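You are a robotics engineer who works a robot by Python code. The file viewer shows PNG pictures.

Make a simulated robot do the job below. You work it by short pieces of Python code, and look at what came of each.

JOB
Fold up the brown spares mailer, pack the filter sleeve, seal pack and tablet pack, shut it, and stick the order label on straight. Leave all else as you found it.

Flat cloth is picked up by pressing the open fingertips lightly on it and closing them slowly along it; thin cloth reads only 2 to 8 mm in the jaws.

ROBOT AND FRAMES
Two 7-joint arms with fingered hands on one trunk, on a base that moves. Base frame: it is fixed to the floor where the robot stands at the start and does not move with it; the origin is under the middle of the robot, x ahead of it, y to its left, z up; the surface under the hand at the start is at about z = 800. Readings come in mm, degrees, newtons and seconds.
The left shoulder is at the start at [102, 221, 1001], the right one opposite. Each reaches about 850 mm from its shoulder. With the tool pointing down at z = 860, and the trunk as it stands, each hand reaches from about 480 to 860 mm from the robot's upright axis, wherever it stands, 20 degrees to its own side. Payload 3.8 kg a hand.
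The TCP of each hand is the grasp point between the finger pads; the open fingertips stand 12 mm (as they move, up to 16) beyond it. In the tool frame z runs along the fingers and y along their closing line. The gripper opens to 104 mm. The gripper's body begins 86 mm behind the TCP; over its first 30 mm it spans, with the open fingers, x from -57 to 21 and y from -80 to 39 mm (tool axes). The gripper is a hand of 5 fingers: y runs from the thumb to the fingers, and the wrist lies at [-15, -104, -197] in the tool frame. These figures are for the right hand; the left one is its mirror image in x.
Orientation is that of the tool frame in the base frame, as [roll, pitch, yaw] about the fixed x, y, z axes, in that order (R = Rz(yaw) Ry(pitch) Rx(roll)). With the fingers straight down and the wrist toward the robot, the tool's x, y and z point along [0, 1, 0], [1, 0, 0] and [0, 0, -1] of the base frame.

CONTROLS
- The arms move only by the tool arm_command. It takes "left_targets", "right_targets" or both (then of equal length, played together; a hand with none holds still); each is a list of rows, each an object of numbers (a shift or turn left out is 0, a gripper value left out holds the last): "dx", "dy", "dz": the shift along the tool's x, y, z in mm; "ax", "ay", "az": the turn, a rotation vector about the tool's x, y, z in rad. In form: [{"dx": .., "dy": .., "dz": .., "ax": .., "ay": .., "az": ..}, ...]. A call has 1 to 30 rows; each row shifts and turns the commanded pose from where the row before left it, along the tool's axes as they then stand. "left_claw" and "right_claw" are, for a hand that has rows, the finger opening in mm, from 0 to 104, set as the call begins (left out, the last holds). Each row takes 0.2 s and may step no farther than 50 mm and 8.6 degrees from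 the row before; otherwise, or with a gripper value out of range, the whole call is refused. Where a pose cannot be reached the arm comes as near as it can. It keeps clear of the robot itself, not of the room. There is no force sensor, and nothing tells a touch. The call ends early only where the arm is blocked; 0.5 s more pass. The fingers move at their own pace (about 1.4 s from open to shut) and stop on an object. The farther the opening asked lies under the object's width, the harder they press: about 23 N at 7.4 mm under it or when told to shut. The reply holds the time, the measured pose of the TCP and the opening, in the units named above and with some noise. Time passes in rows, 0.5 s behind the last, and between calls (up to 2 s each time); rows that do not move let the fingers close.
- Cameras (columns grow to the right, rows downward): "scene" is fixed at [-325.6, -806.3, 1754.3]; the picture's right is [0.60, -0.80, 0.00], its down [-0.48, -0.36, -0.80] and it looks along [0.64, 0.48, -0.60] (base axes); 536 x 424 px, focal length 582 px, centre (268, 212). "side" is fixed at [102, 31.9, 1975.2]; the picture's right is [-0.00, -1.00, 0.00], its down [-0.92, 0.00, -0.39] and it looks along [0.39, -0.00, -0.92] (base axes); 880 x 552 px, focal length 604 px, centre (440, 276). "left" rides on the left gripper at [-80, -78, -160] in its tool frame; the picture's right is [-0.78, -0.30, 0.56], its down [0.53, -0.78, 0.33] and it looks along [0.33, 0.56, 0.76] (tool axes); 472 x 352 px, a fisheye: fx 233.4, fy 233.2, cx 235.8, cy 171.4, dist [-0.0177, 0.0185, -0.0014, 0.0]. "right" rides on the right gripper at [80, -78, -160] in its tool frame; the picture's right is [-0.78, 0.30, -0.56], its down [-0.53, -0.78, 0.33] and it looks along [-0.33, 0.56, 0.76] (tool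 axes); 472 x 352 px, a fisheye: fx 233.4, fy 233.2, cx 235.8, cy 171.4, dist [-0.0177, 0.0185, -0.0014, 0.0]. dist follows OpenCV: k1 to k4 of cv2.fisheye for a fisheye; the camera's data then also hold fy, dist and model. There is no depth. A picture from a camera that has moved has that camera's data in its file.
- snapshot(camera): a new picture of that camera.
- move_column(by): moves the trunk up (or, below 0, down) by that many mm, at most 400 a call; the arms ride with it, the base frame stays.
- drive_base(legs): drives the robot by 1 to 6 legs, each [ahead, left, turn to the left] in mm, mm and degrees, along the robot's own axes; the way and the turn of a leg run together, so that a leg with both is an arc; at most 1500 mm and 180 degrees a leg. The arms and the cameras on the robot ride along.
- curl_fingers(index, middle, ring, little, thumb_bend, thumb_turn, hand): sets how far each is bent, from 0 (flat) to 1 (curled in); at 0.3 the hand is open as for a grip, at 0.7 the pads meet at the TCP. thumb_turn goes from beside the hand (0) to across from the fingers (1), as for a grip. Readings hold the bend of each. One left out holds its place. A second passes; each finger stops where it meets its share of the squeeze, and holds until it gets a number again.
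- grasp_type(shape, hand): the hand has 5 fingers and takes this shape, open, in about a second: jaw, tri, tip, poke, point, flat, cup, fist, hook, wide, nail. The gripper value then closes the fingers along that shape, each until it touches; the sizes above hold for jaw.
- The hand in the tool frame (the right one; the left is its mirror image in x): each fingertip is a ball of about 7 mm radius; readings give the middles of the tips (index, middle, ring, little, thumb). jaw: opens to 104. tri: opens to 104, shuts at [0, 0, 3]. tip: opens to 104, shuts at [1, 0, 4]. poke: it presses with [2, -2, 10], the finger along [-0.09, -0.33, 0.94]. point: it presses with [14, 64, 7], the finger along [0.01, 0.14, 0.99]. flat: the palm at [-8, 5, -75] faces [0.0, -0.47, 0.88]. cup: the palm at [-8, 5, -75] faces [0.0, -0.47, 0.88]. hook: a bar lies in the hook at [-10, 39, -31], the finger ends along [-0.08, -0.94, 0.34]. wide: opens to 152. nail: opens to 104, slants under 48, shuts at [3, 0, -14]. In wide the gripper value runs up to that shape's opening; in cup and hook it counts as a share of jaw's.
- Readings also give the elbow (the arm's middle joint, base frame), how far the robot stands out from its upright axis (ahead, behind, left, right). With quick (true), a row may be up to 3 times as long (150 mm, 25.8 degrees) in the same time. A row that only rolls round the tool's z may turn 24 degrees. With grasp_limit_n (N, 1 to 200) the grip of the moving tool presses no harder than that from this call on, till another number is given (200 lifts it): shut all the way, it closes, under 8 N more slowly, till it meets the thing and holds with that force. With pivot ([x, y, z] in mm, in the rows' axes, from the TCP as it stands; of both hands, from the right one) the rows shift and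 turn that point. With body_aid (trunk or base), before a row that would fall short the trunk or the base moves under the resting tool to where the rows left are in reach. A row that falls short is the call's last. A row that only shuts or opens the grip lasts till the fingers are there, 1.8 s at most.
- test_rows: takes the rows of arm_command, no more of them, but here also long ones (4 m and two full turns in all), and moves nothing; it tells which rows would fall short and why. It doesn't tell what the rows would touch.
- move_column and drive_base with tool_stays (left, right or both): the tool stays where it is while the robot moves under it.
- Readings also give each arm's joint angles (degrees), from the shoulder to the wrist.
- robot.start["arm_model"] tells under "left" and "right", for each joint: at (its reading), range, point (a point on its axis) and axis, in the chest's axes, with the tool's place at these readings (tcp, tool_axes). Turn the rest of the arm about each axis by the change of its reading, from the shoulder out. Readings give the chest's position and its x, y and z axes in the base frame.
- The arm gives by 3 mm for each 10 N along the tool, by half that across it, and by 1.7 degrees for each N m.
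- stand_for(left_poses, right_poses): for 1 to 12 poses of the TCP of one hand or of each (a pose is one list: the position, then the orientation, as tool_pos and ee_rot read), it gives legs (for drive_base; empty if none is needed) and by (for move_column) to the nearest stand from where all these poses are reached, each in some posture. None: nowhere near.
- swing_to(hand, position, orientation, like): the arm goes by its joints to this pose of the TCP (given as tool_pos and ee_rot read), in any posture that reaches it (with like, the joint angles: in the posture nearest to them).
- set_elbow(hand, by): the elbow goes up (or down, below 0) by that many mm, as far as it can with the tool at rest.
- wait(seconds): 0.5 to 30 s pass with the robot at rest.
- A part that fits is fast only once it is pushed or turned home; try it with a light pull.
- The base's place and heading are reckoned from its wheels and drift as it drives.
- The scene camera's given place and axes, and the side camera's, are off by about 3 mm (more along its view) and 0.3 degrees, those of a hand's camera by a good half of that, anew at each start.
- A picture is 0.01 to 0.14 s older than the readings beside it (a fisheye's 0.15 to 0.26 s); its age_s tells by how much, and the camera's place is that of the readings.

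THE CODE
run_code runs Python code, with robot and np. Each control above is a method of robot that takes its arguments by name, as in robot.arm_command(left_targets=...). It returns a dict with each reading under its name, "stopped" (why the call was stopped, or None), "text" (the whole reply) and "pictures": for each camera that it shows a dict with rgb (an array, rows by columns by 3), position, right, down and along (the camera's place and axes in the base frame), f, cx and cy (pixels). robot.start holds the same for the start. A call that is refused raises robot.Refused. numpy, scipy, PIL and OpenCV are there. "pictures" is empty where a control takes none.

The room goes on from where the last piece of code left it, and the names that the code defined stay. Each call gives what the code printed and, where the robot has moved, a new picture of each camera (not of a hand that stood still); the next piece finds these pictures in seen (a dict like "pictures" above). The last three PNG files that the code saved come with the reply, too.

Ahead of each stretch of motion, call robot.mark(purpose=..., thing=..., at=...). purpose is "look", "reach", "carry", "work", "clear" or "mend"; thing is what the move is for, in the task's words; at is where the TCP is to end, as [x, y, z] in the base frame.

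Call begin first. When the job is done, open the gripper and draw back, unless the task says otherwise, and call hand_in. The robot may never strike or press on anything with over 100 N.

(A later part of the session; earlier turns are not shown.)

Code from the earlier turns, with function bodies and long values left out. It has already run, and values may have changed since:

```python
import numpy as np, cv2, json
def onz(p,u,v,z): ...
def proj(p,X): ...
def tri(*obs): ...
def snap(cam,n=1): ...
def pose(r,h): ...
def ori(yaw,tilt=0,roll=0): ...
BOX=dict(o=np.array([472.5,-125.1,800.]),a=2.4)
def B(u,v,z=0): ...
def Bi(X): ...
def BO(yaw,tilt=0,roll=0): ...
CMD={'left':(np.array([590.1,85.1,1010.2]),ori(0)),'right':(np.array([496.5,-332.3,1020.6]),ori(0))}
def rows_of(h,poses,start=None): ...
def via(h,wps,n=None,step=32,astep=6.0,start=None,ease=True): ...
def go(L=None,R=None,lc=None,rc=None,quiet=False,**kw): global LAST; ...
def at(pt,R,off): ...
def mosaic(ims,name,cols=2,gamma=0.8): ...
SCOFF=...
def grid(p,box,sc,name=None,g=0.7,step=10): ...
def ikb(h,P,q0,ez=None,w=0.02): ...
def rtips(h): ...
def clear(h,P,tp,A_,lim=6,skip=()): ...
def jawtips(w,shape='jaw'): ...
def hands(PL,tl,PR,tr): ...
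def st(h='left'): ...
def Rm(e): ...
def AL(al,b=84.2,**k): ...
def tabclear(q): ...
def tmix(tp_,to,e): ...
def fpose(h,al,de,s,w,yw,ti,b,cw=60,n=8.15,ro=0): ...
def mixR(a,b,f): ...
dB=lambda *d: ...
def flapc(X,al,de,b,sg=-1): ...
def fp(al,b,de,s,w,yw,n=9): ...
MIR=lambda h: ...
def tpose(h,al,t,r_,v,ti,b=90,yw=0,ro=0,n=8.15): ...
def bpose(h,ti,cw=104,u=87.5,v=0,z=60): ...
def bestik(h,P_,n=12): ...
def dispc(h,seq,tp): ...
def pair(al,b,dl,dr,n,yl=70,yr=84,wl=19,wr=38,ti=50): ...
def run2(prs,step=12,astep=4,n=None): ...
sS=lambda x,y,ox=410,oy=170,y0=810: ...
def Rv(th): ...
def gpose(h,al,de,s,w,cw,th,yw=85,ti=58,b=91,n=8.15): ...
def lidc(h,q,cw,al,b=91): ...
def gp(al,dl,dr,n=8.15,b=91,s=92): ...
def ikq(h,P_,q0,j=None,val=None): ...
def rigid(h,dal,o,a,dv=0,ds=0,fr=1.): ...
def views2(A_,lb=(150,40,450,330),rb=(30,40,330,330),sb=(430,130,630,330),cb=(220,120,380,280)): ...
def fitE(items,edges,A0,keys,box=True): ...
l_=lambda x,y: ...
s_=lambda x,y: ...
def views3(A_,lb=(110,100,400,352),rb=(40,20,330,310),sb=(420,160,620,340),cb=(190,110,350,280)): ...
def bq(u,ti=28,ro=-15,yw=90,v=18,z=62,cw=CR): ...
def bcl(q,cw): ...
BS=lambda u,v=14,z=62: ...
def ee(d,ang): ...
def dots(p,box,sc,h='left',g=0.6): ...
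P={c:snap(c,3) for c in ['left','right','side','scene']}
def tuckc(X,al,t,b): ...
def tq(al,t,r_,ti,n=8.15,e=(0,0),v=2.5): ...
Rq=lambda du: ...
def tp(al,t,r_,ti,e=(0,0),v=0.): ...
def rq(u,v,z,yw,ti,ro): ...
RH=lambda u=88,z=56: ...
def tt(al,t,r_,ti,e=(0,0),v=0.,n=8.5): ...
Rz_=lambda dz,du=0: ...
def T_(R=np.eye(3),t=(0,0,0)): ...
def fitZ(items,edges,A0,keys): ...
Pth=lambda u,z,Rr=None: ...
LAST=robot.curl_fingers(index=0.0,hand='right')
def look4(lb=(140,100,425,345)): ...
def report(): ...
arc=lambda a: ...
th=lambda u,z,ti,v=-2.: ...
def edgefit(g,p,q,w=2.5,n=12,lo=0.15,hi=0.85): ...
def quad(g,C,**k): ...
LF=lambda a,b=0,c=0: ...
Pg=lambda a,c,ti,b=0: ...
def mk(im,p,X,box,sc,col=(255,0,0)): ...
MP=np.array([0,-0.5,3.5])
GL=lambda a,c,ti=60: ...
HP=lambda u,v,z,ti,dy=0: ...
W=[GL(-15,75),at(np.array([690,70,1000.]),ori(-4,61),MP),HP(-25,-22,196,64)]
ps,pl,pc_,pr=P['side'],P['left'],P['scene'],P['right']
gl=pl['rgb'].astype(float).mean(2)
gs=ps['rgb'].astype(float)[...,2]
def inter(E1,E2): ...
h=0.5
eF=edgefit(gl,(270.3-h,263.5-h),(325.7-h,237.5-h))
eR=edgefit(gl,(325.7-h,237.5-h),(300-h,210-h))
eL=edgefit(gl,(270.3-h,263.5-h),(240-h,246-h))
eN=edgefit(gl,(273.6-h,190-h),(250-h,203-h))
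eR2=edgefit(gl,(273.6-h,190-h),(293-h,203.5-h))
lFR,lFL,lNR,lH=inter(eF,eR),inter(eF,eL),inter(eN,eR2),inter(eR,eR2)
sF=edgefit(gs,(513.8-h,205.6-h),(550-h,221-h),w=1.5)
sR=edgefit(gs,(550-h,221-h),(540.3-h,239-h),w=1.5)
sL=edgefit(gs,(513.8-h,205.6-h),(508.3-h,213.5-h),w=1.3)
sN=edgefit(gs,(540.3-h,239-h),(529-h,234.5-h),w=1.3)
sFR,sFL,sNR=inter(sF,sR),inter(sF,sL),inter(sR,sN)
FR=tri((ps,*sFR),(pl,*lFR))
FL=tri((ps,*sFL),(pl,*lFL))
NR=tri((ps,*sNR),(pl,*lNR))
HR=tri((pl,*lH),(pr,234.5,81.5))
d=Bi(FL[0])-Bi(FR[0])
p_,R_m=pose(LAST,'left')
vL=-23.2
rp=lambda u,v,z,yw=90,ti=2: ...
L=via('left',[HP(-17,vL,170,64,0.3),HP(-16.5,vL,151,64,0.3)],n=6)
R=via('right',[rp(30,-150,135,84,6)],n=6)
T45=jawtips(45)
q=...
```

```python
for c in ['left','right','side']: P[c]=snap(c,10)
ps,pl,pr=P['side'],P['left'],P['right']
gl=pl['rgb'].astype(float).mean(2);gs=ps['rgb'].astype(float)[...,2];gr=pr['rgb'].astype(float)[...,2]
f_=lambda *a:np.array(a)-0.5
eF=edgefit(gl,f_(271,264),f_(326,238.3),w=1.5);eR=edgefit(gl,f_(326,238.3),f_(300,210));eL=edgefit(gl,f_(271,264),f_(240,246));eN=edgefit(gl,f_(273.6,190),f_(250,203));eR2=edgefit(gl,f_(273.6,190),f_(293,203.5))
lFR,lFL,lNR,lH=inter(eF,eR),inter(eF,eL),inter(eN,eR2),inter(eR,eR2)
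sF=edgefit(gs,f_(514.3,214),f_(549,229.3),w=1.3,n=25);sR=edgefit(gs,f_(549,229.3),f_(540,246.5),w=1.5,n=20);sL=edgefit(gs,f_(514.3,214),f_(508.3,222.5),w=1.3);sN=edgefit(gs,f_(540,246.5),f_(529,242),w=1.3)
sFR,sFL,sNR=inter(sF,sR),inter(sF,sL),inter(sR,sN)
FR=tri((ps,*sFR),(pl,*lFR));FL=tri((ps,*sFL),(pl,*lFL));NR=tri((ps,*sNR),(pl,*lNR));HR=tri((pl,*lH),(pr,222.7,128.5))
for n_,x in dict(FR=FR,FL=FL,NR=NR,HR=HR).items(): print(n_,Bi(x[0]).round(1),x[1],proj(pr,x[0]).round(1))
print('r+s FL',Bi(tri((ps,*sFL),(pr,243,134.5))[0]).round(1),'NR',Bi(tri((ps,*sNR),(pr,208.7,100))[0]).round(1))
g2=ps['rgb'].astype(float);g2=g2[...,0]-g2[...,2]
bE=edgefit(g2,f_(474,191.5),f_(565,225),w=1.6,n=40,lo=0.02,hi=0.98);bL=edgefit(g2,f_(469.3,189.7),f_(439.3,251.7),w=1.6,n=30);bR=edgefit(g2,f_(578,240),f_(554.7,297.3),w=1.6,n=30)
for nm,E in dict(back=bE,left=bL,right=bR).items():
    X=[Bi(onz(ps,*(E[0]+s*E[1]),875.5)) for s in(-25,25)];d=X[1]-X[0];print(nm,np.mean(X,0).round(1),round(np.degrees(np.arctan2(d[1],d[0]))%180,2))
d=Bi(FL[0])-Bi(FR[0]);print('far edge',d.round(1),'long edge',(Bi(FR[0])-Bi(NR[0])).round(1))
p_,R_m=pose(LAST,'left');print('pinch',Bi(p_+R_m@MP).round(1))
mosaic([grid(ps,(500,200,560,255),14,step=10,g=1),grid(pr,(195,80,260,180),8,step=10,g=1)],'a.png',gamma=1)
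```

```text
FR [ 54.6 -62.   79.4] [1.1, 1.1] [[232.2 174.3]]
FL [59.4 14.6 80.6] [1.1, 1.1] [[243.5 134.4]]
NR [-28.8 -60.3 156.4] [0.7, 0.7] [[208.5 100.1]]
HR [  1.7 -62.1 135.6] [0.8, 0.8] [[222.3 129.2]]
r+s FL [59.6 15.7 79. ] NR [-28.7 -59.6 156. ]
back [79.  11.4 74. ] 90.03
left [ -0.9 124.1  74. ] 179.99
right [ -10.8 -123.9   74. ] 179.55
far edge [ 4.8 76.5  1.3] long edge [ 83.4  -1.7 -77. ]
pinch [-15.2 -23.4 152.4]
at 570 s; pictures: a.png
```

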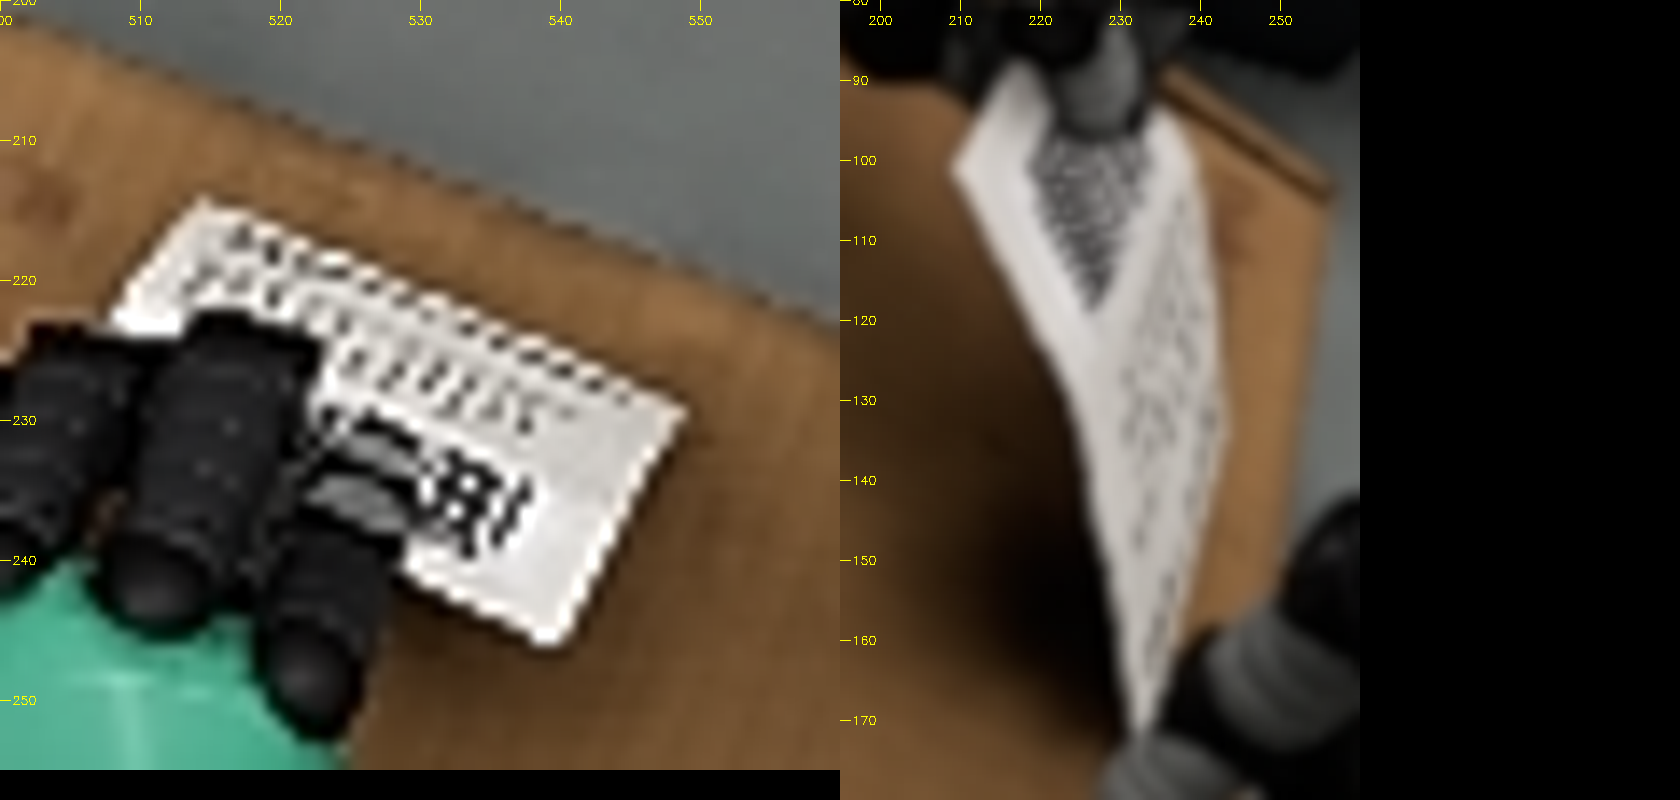

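```python
dy=2.6
W=[HP(-16.7,vL,148,64,dy),HP(-17.3,vL,143,64,dy),HP(-26.5,vL,131,63,dy),HP(-33,vL,119,62,dy),HP(-37.5,vL,106,60,dy),HP(-39.5,vL,92,58,dy)]
L=[W[0],W[1]]+via('left',W[2:],start=W[1],n=7)
robot.mark(purpose='carry',thing='order label',at=[float(x) for x in L[-1][0]])
go(L=L);print(rtips('left'))
for c in ['left','right','side','scene']: P[c]=snap(c,8)
mosaic([grid(P['side'],(480,195,570,275),10,step=10),grid(P['left'],(190,150,370,300),5,step=20),grid(P['scene'],(235,175,325,255),10,step=10),grid(P['right'],(130,60,270,210),5.5,step=20)],'a.png',gamma=0.9)
```

```text
t 572.0 stopped: None
  left box [-41.7 -23.8  94.5] err [ 0.3 -0.6  0.2] rot err [ 0.  -0.2 -0.1] w 0.0 q [ 115   19 -111  114  -13  -76  112] elb [ 388  290 1022]
[[  5.4   2.7   3.9]
 [-12.    3.4   4.3]
 [-26.8   1.8   0. ]
 [-41.6   1.5 -12.1]
 [  0.2  -7.8   1.3]]
at 572 s; pictures: scene, left, side, a.png
```

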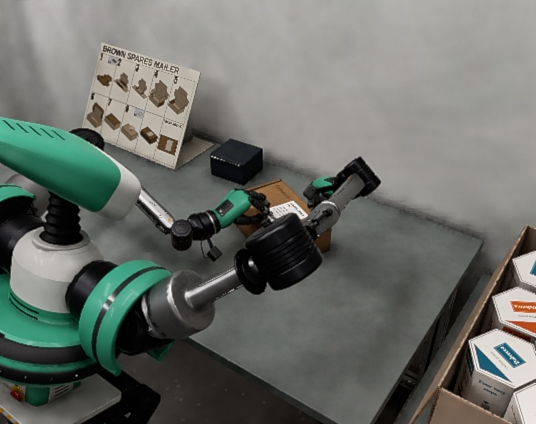

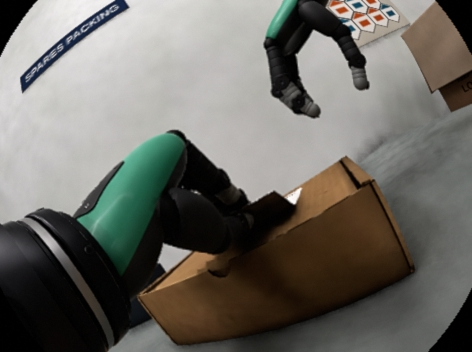

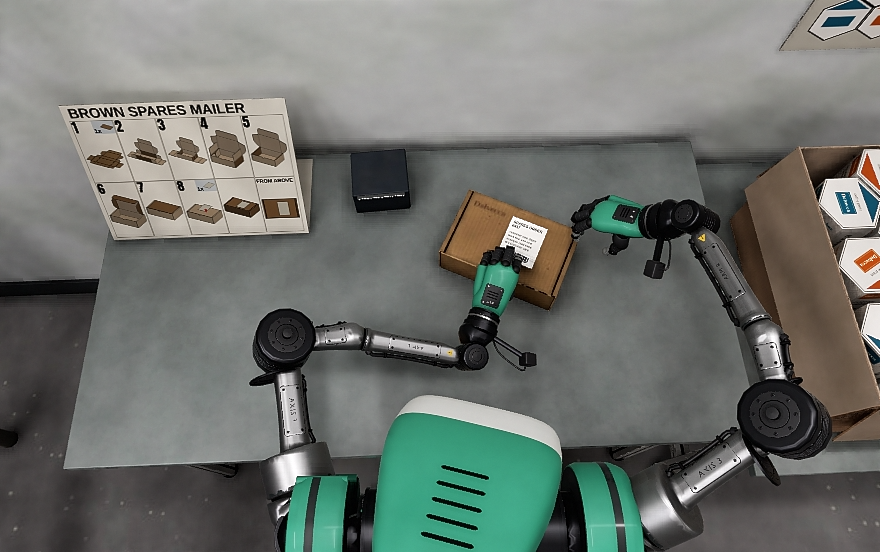

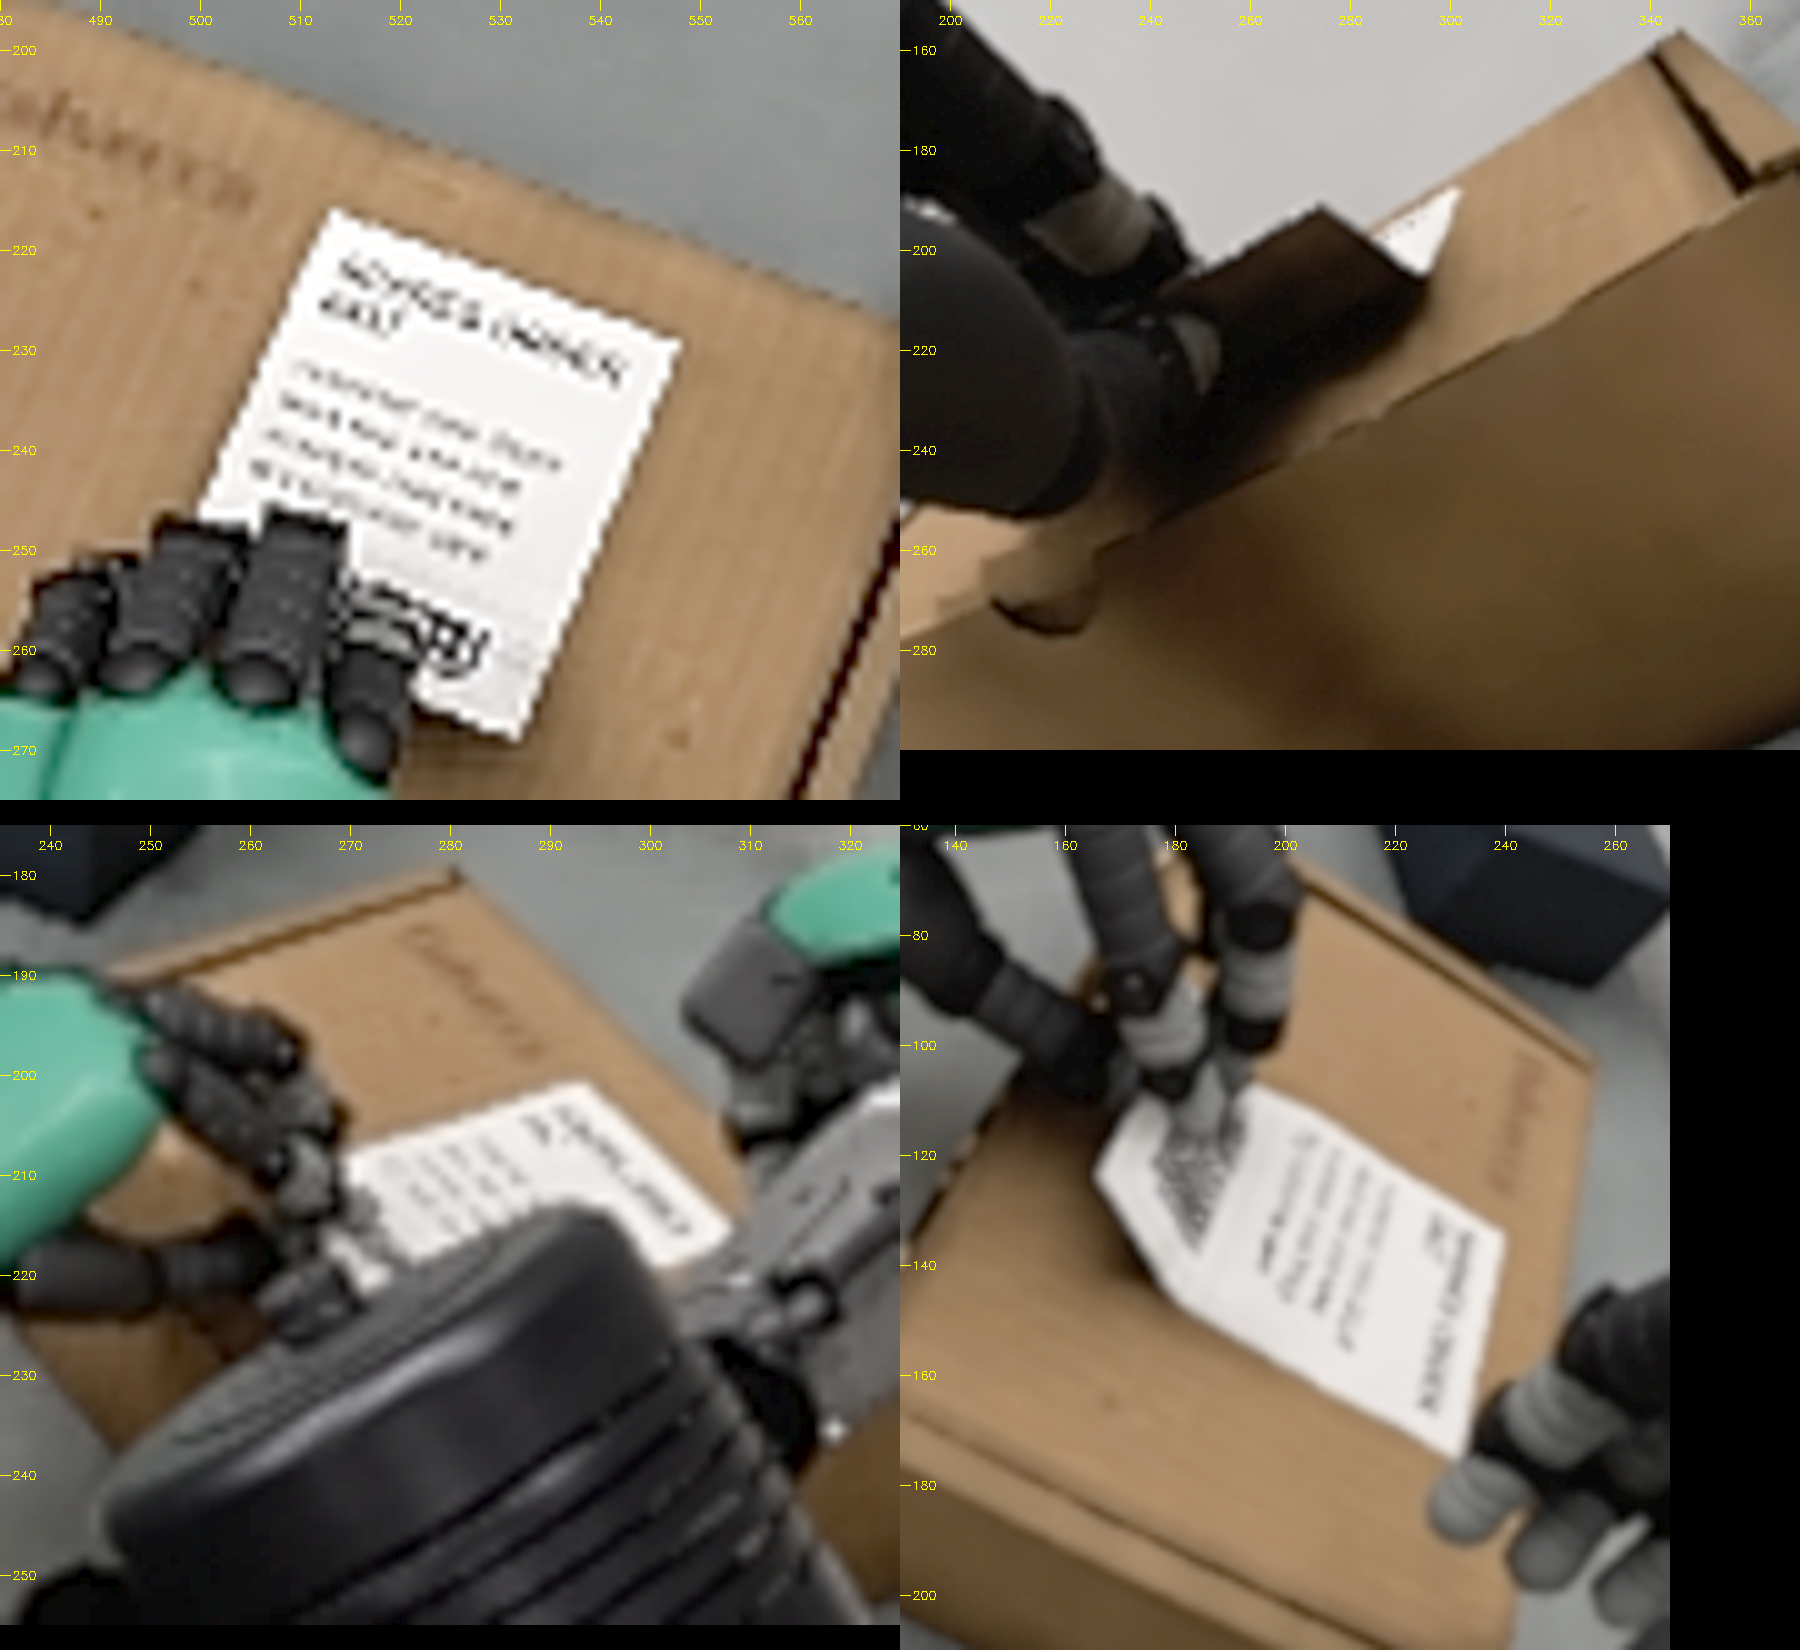

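```python
ps=P['side'];gs=ps['rgb'].astype(float)[...,2]
def labelpose(E):
    for nm,(p,q) in E.items():
        e=edgefit(gs,f_(*p),f_(*q),w=1.5,n=30,lo=0.08,hi=0.92);X=[Bi(onz(ps,*(e[0]+s*e[1]),875.)) for s in(-15,15)];d=X[1]-X[0];print(nm,np.mean(X,0).round(1),round((np.degrees(np.arctan2(d[1],d[0]))+45)%90-45,2))
labelpose(dict(far=((513.2,215.7),(548.3,229)),left=((513.2,215.7),(500.5,244)),right=((548.3,229),(536.5,258))))
```

```text
far [ 56.7 -21.6  73.5] -0.24
left [22.3 16.8 73.5] 0.18
right [ 22.2 -59.7  73.5] 0.02
at 572 s; pictures: none, as the robot has not moved
```

```python
vc=-22.5
R=via('right',[rp(35,-75,125,88,3),rp(36,vc,100),rp(36,vc,85)],n=9)+[rp(36,vc,81.5),rp(36,vc,79),rp(36,vc,78)]
print([hands(CMD['left'],rtips('left'),r_,T45) for r_ in R])
robot.mark(purpose='work',thing='order label (press it on)',at=[float(x) for x in R[-1][0]])
go(R=R);st('right');print(rtips('right'))
for c in ['left','right','side','scene']: P[c]=snap(c,2)
mosaic([grid(P['side'],(480,185,590,275),8,step=10),grid(P['left'],(190,130,370,290),5,step=20),grid(P['scene'],(235,165,335,255),9,step=10),grid(P['right'],(110,100,310,290),4.4,step=20)],'a.png',gamma=0.9)
```

```text
[np.float64(89.0), np.float64(80.0), np.float64(69.0), np.float64(60.0), np.float64(55.0), np.float64(53.0), np.float64(54.0), np.float64(53.0), np.float64(54.0), np.float64(54.0), np.float64(54.0), np.float64(54.0)]
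t 574.8 stopped: None
  right box [ 33.4 -21.6  85.8] err [0.3 1.  3.8] rot err [-0.2  0.1 -0.1] w 45.4 q [-43 144  55  71 -33  55 129] elb [ 329 -374 1110]
right idx [27.7  8.3 82.9] mid [44.7  7.8 83. ] ring [60.1  9.  86.4] th [ 33.  -52.   81.5] bend [0.53, 0.53, 0.53, 0.52, 0.51, 1.0]
[[  5.7  29.8   3.8]
 [-11.3  29.3   3.7]
 [-26.6  30.6   0.4]
 [-42.4  31.6 -11.9]
 [  0.3 -30.5   3.3]]
at 575 s; pictures: scene, right, side, a.png
```

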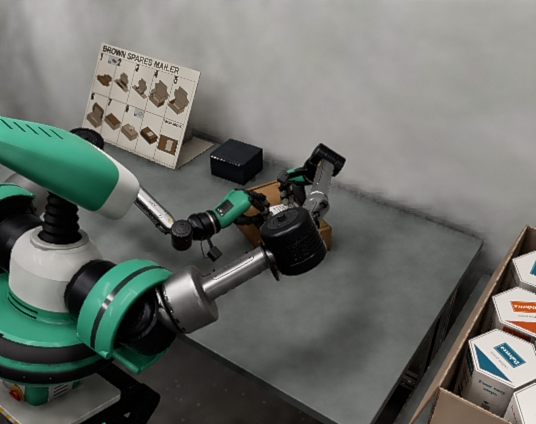

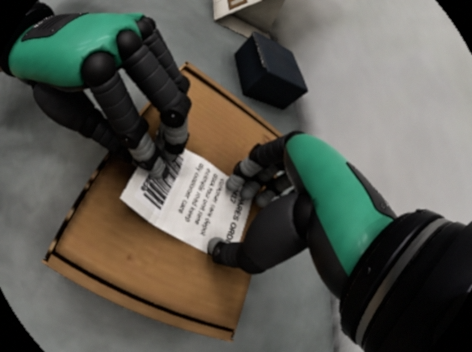

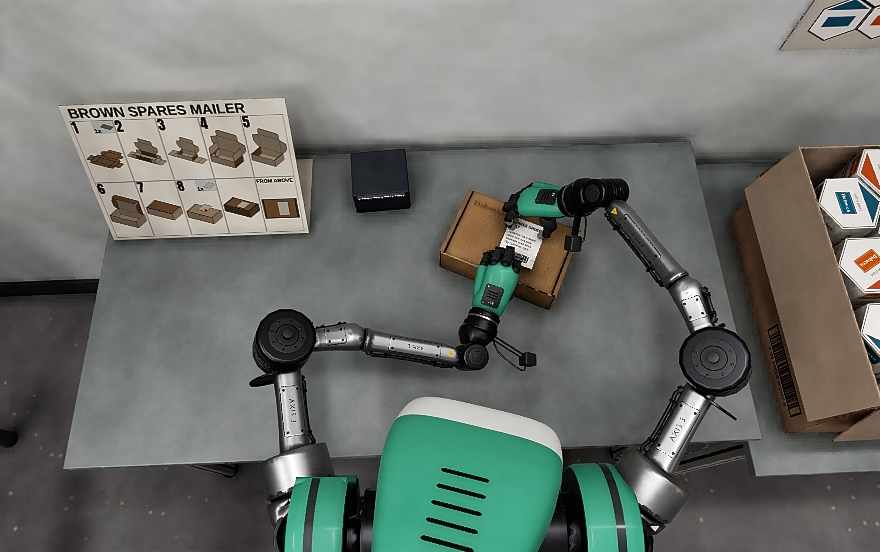

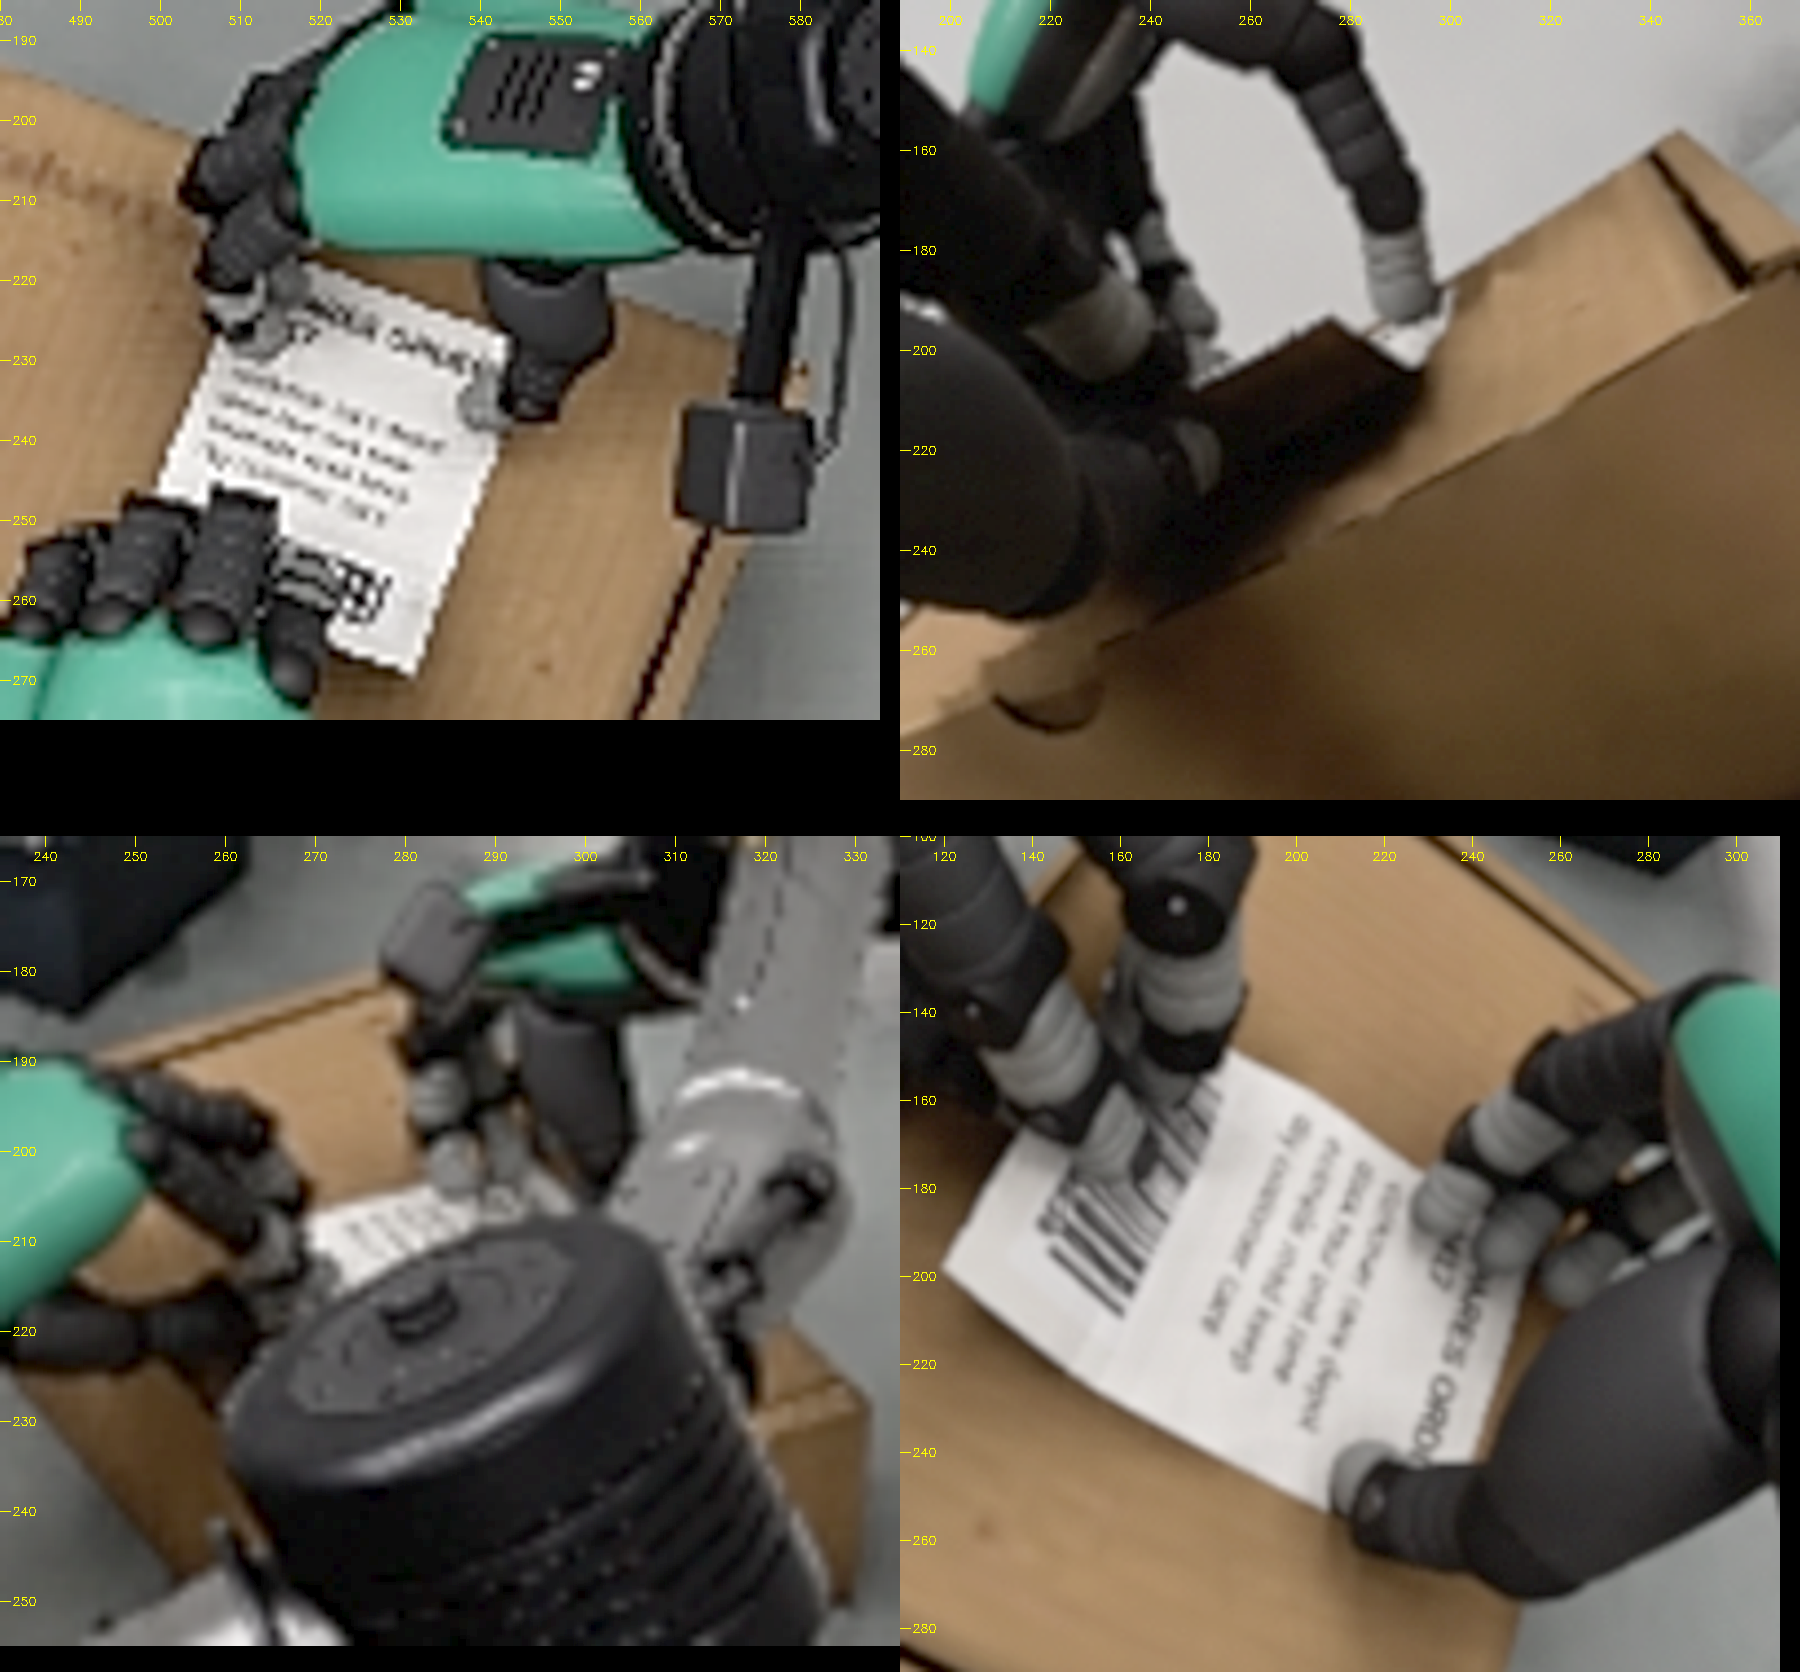

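```python
W=[HP(-55,vL,93.5,58,dy),HP(-72,vL+2,99,57,dy),HP(-88,vL+45,125,54,6),at(np.array([575,60,965.]),ori(-5,48),MP)]
L=via('left',W,step=26)
TLo=rtips('left').copy();TLo[:4]=jawtips(44)[:4]
print([(Bi(p[0]+p[1]@MP).round(0).tolist(),clear('left',p,TLo,AL(-1,92,t=90),4)[:1],hands(p,TLo,CMD['right'],T45)) for p in L])
tr=robot.test_rows(left_targets=rows_of('left',L));print(tr['text'])
if 'every row is in reach' in tr['text']:
    robot.mark(purpose='clear',thing='order label',at=[float(x) for x in L[-1][0]])
    LAST=robot.curl_fingers(index=0.55,middle=0.55,ring=0.55,little=0.55,hand='left');print(LAST['left_bend'])
    if max(LAST['left_bend'][:3])<0.66:
        go(L=L)
    for c in ['left','right','side','scene']: P[c]=snap(c,2)
    mosaic([grid(P['side'],(440,185,590,315),6,step=10),grid(P['left'],(172,80,472,352),3,step=20),grid(P['scene'],(215,165,335,265),7.5,step=10),grid(P['right'],(30,80,310,345),3.1,step=20)],'a.png',gamma=0.9)
```

```text
[([-53.0, -23.0, 93.0], [], np.float64(53.0)), ([-71.0, -22.0, 98.0], [], np.float64(68.0)), ([-77.0, -9.0, 107.0], [], np.float64(71.0)), ([-85.0, 13.0, 121.0], [], np.float64(77.0)), ([-94.0, 37.0, 132.0], [], np.float64(89.0)), ([-103.0, 61.0, 142.0], [], np.float64(107.0)), ([-111.0, 83.0, 150.0], [], np.float64(126.0)), ([-119.0, 102.0, 156.0], [], np.float64(143.0)), ([-125.0, 117.0, 161.0], [], np.float64(158.0)), ([-130.0, 130.0, 164.0], [], np.float64(170.0))]
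every row is in reach
left fingertips at the last pose, as now bent (base frame): [[577.0, 55.0, 967.0], [580.0, 72.0, 968.0], [575.0, 87.0, 969.0], [569.0, 103.0, 978.0], [570.0, 61.0, 962.0]]
[0.61, 0.63, 0.64, 0.66, 0.69, 1.0]
t 579.3 stopped: None
  left box [-129.7  129.   165.6] err [ 2.1 -1.2 -0.6] rot err [-0.  -0.4 -0.3] w 12.4 q [ 127   47 -104  136   12  -81   98] elb [ 310  415 1068]
at 579 s; pictures: scene, left, side, a.png
```

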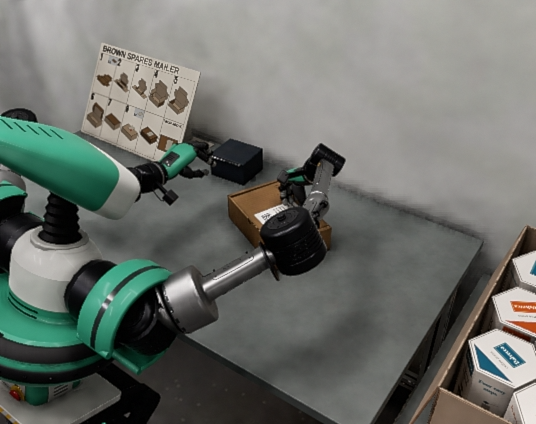

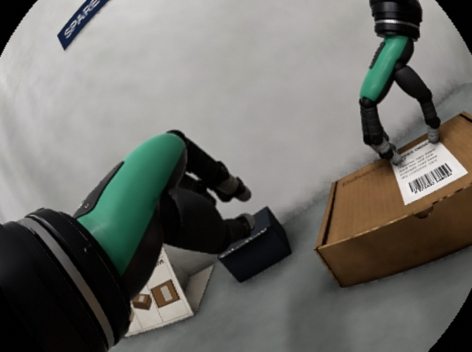

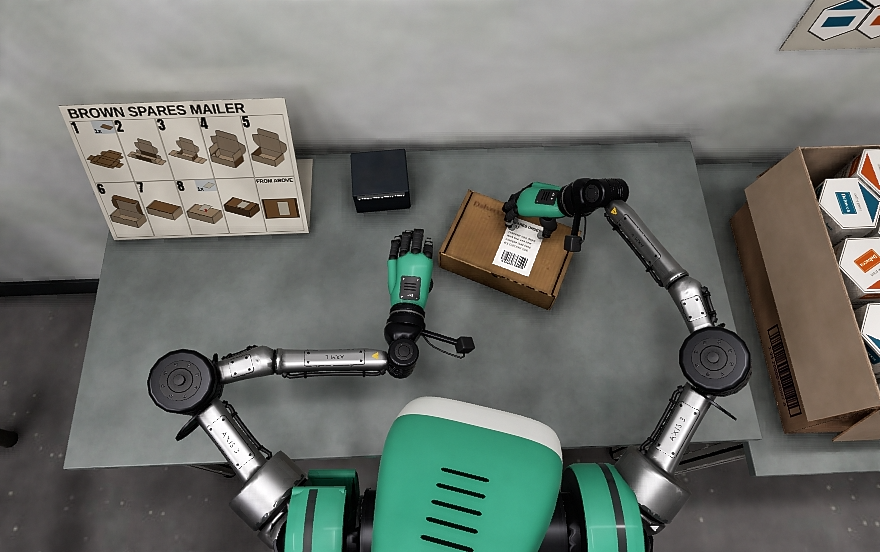

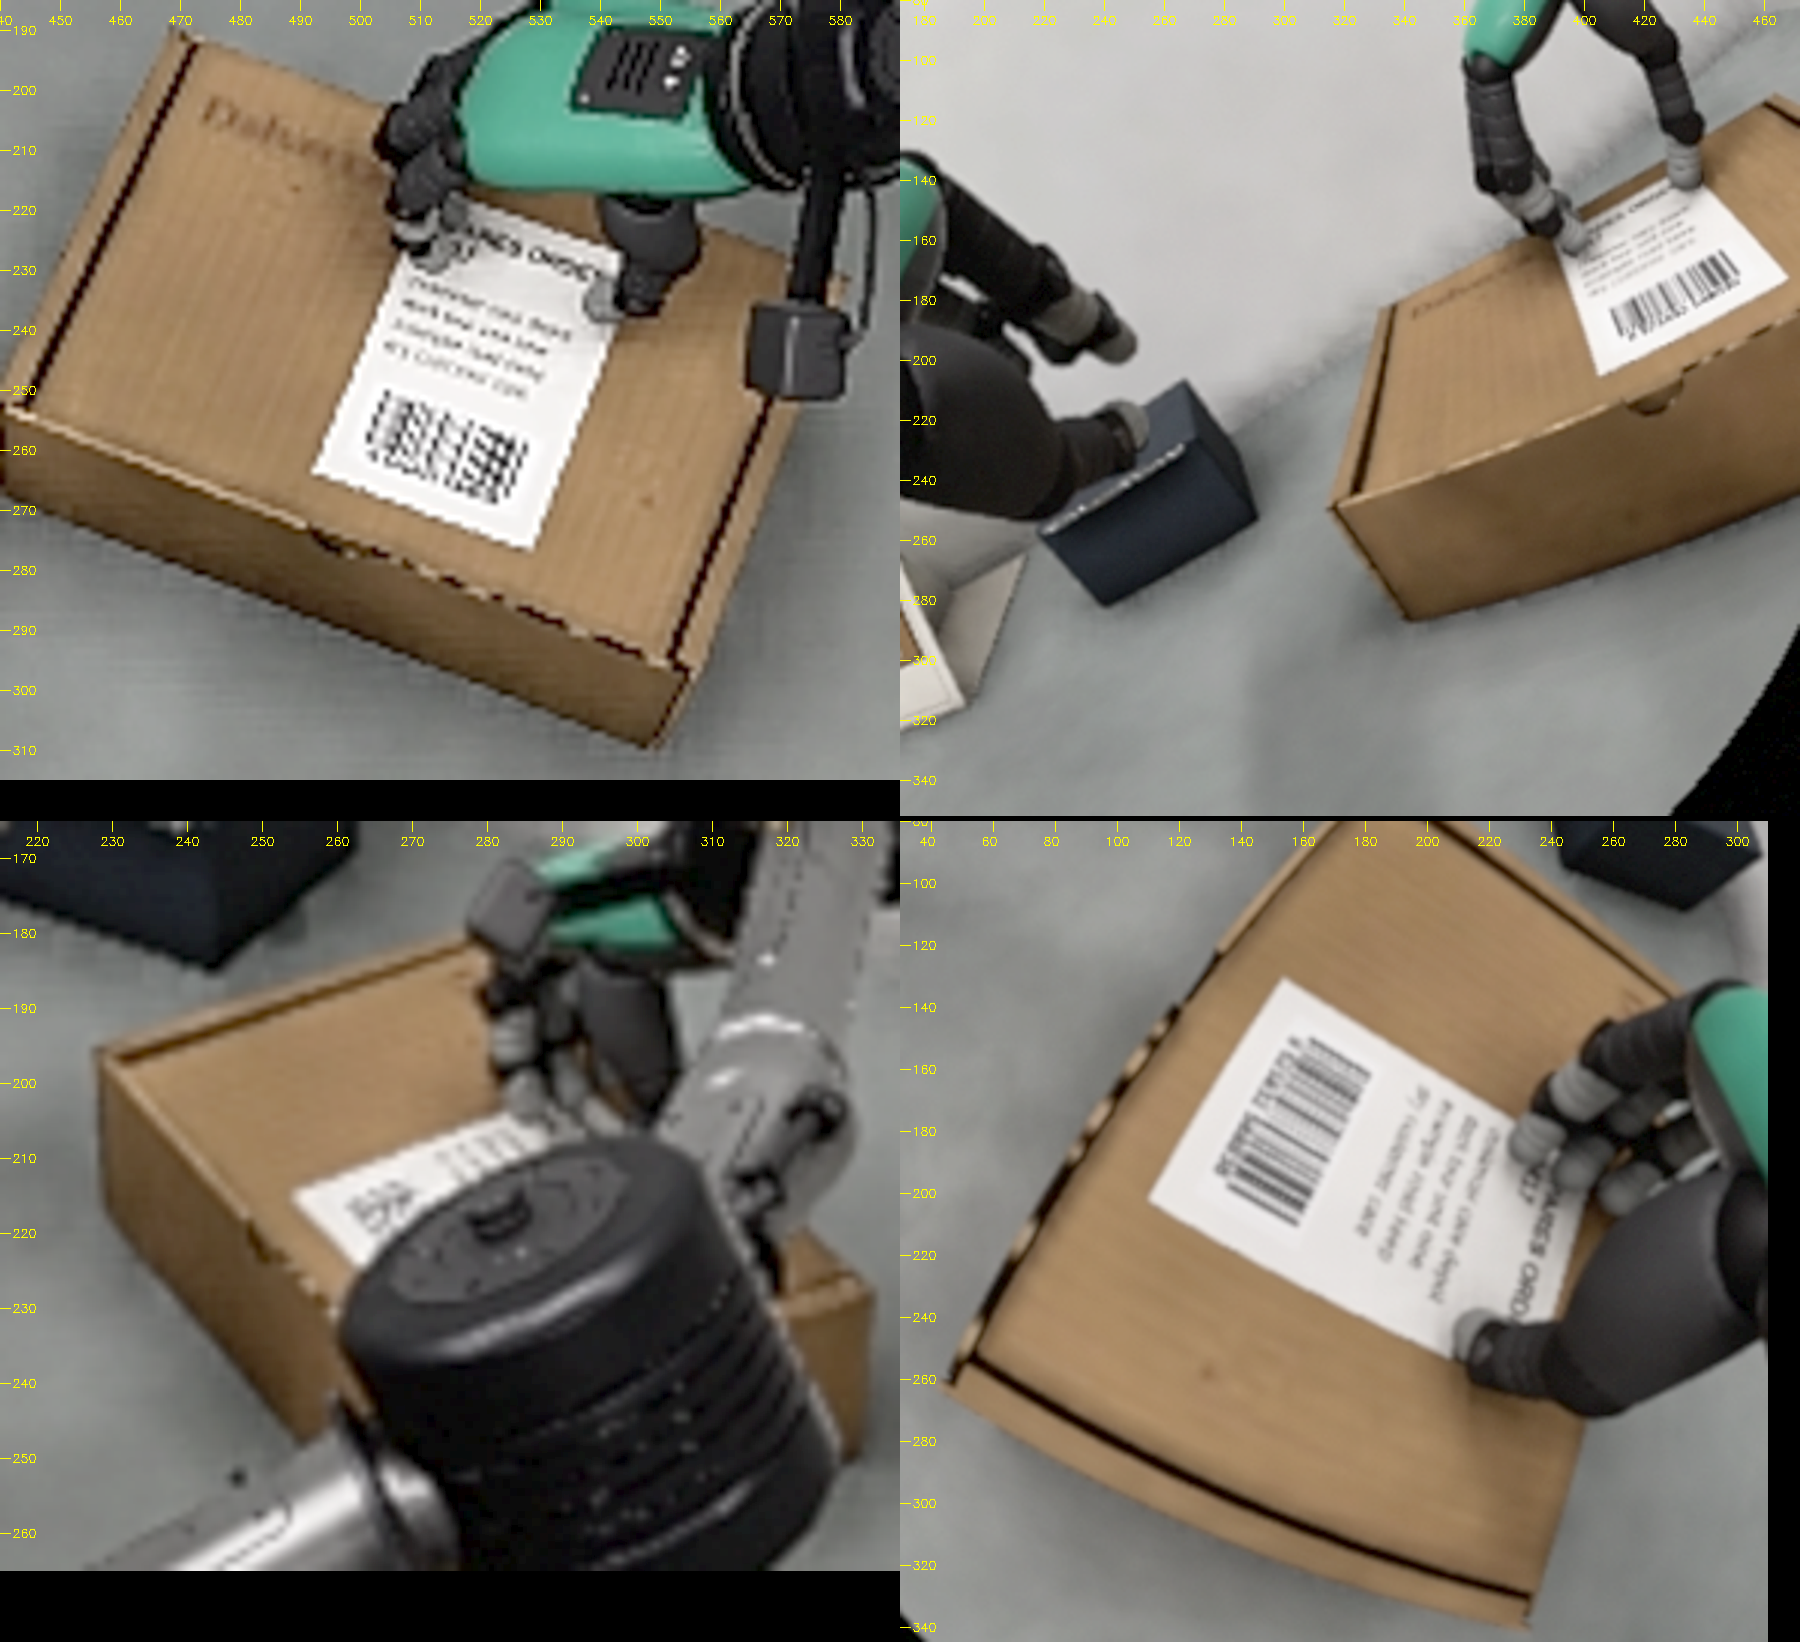

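```python
def hop(u0,u1,z1): return [rp(u0-2,vc,89),rp((u0+u1)/2,vc,94),rp(u1+1,vc,88),rp(u1,vc,z1+5),rp(u1,vc,z1+1.5),rp(u1,vc,z1)]
R=hop(36,-1,76.3)
robot.mark(purpose='work',thing='order label (press it on)',at=[float(x) for x in R[-1][0]])
go(L=[CMD['left']]*len(R),R=R,lc=104,grasp_limit_n=200);st('right')
R=hop(-1,-41,74.6)
print([hands(CMD['left'],jawtips(104),r_,T45) for r_ in R])
robot.mark(purpose='work',thing='order label (press it on)',at=[float(x) for x in R[-1][0]])
go(R=R);st('right')
for c in ['left','right','side','scene']: P[c]=snap(c,2)
mosaic([grid(P['side'],(440,185,590,315),6,step=10),grid(P['left'],(272,80,472,300),3.7,step=20),grid(P['scene'],(215,165,335,265),7.5,step=10),grid(P['right'],(60,80,340,345),3.1,step=20)],'a.png',gamma=0.9)
```

```text
t 581.0 stopped: None
  left box [-130.2  129.3  165.9] err [ 1.7 -0.8 -0.3] rot err [-0.  -0.1 -0.3] w 96.6 q [ 128   47 -104  136   13  -80   98] elb [ 308  416 1069]
  right box [ -2.3 -23.7  84.2] err [ 0.7 -1.5  3.9] rot err [-0.2 -0.  -0.1] w 45.0 q [-38 140  54  83 -37  50 135] elb [ 309 -390 1121]
right idx [-7.9  6.2 81.3] mid [ 9.1  5.7 81.4] ring [24.4  6.8 84.8] th [ -1.9 -54.9  79.9] bend [0.53, 0.53, 0.53, 0.52, 0.52, 1.0]
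[np.float64(143.0), np.float64(133.0), np.float64(129.0), np.float64(133.0), np.float64(135.0), np.float64(136.0)]
t 582.8 stopped: None
  right box [-44.6 -21.3  84. ] err [-0.5  1.6  5.4] rot err [-0.1 -0.1 -0.1] w 44.8 q [-33 138  50  94 -38  45 140] elb [ 295 -402 1133]
right idx [-50.2   8.6  81.2] mid [-33.2   8.1  81.3] ring [-17.9   9.2  84.7] th [-44.2 -52.5  79.7] bend [0.53, 0.53, 0.53, 0.52, 0.52, 1.0]
at 586 s; pictures: scene, right, left, side, a.png
```

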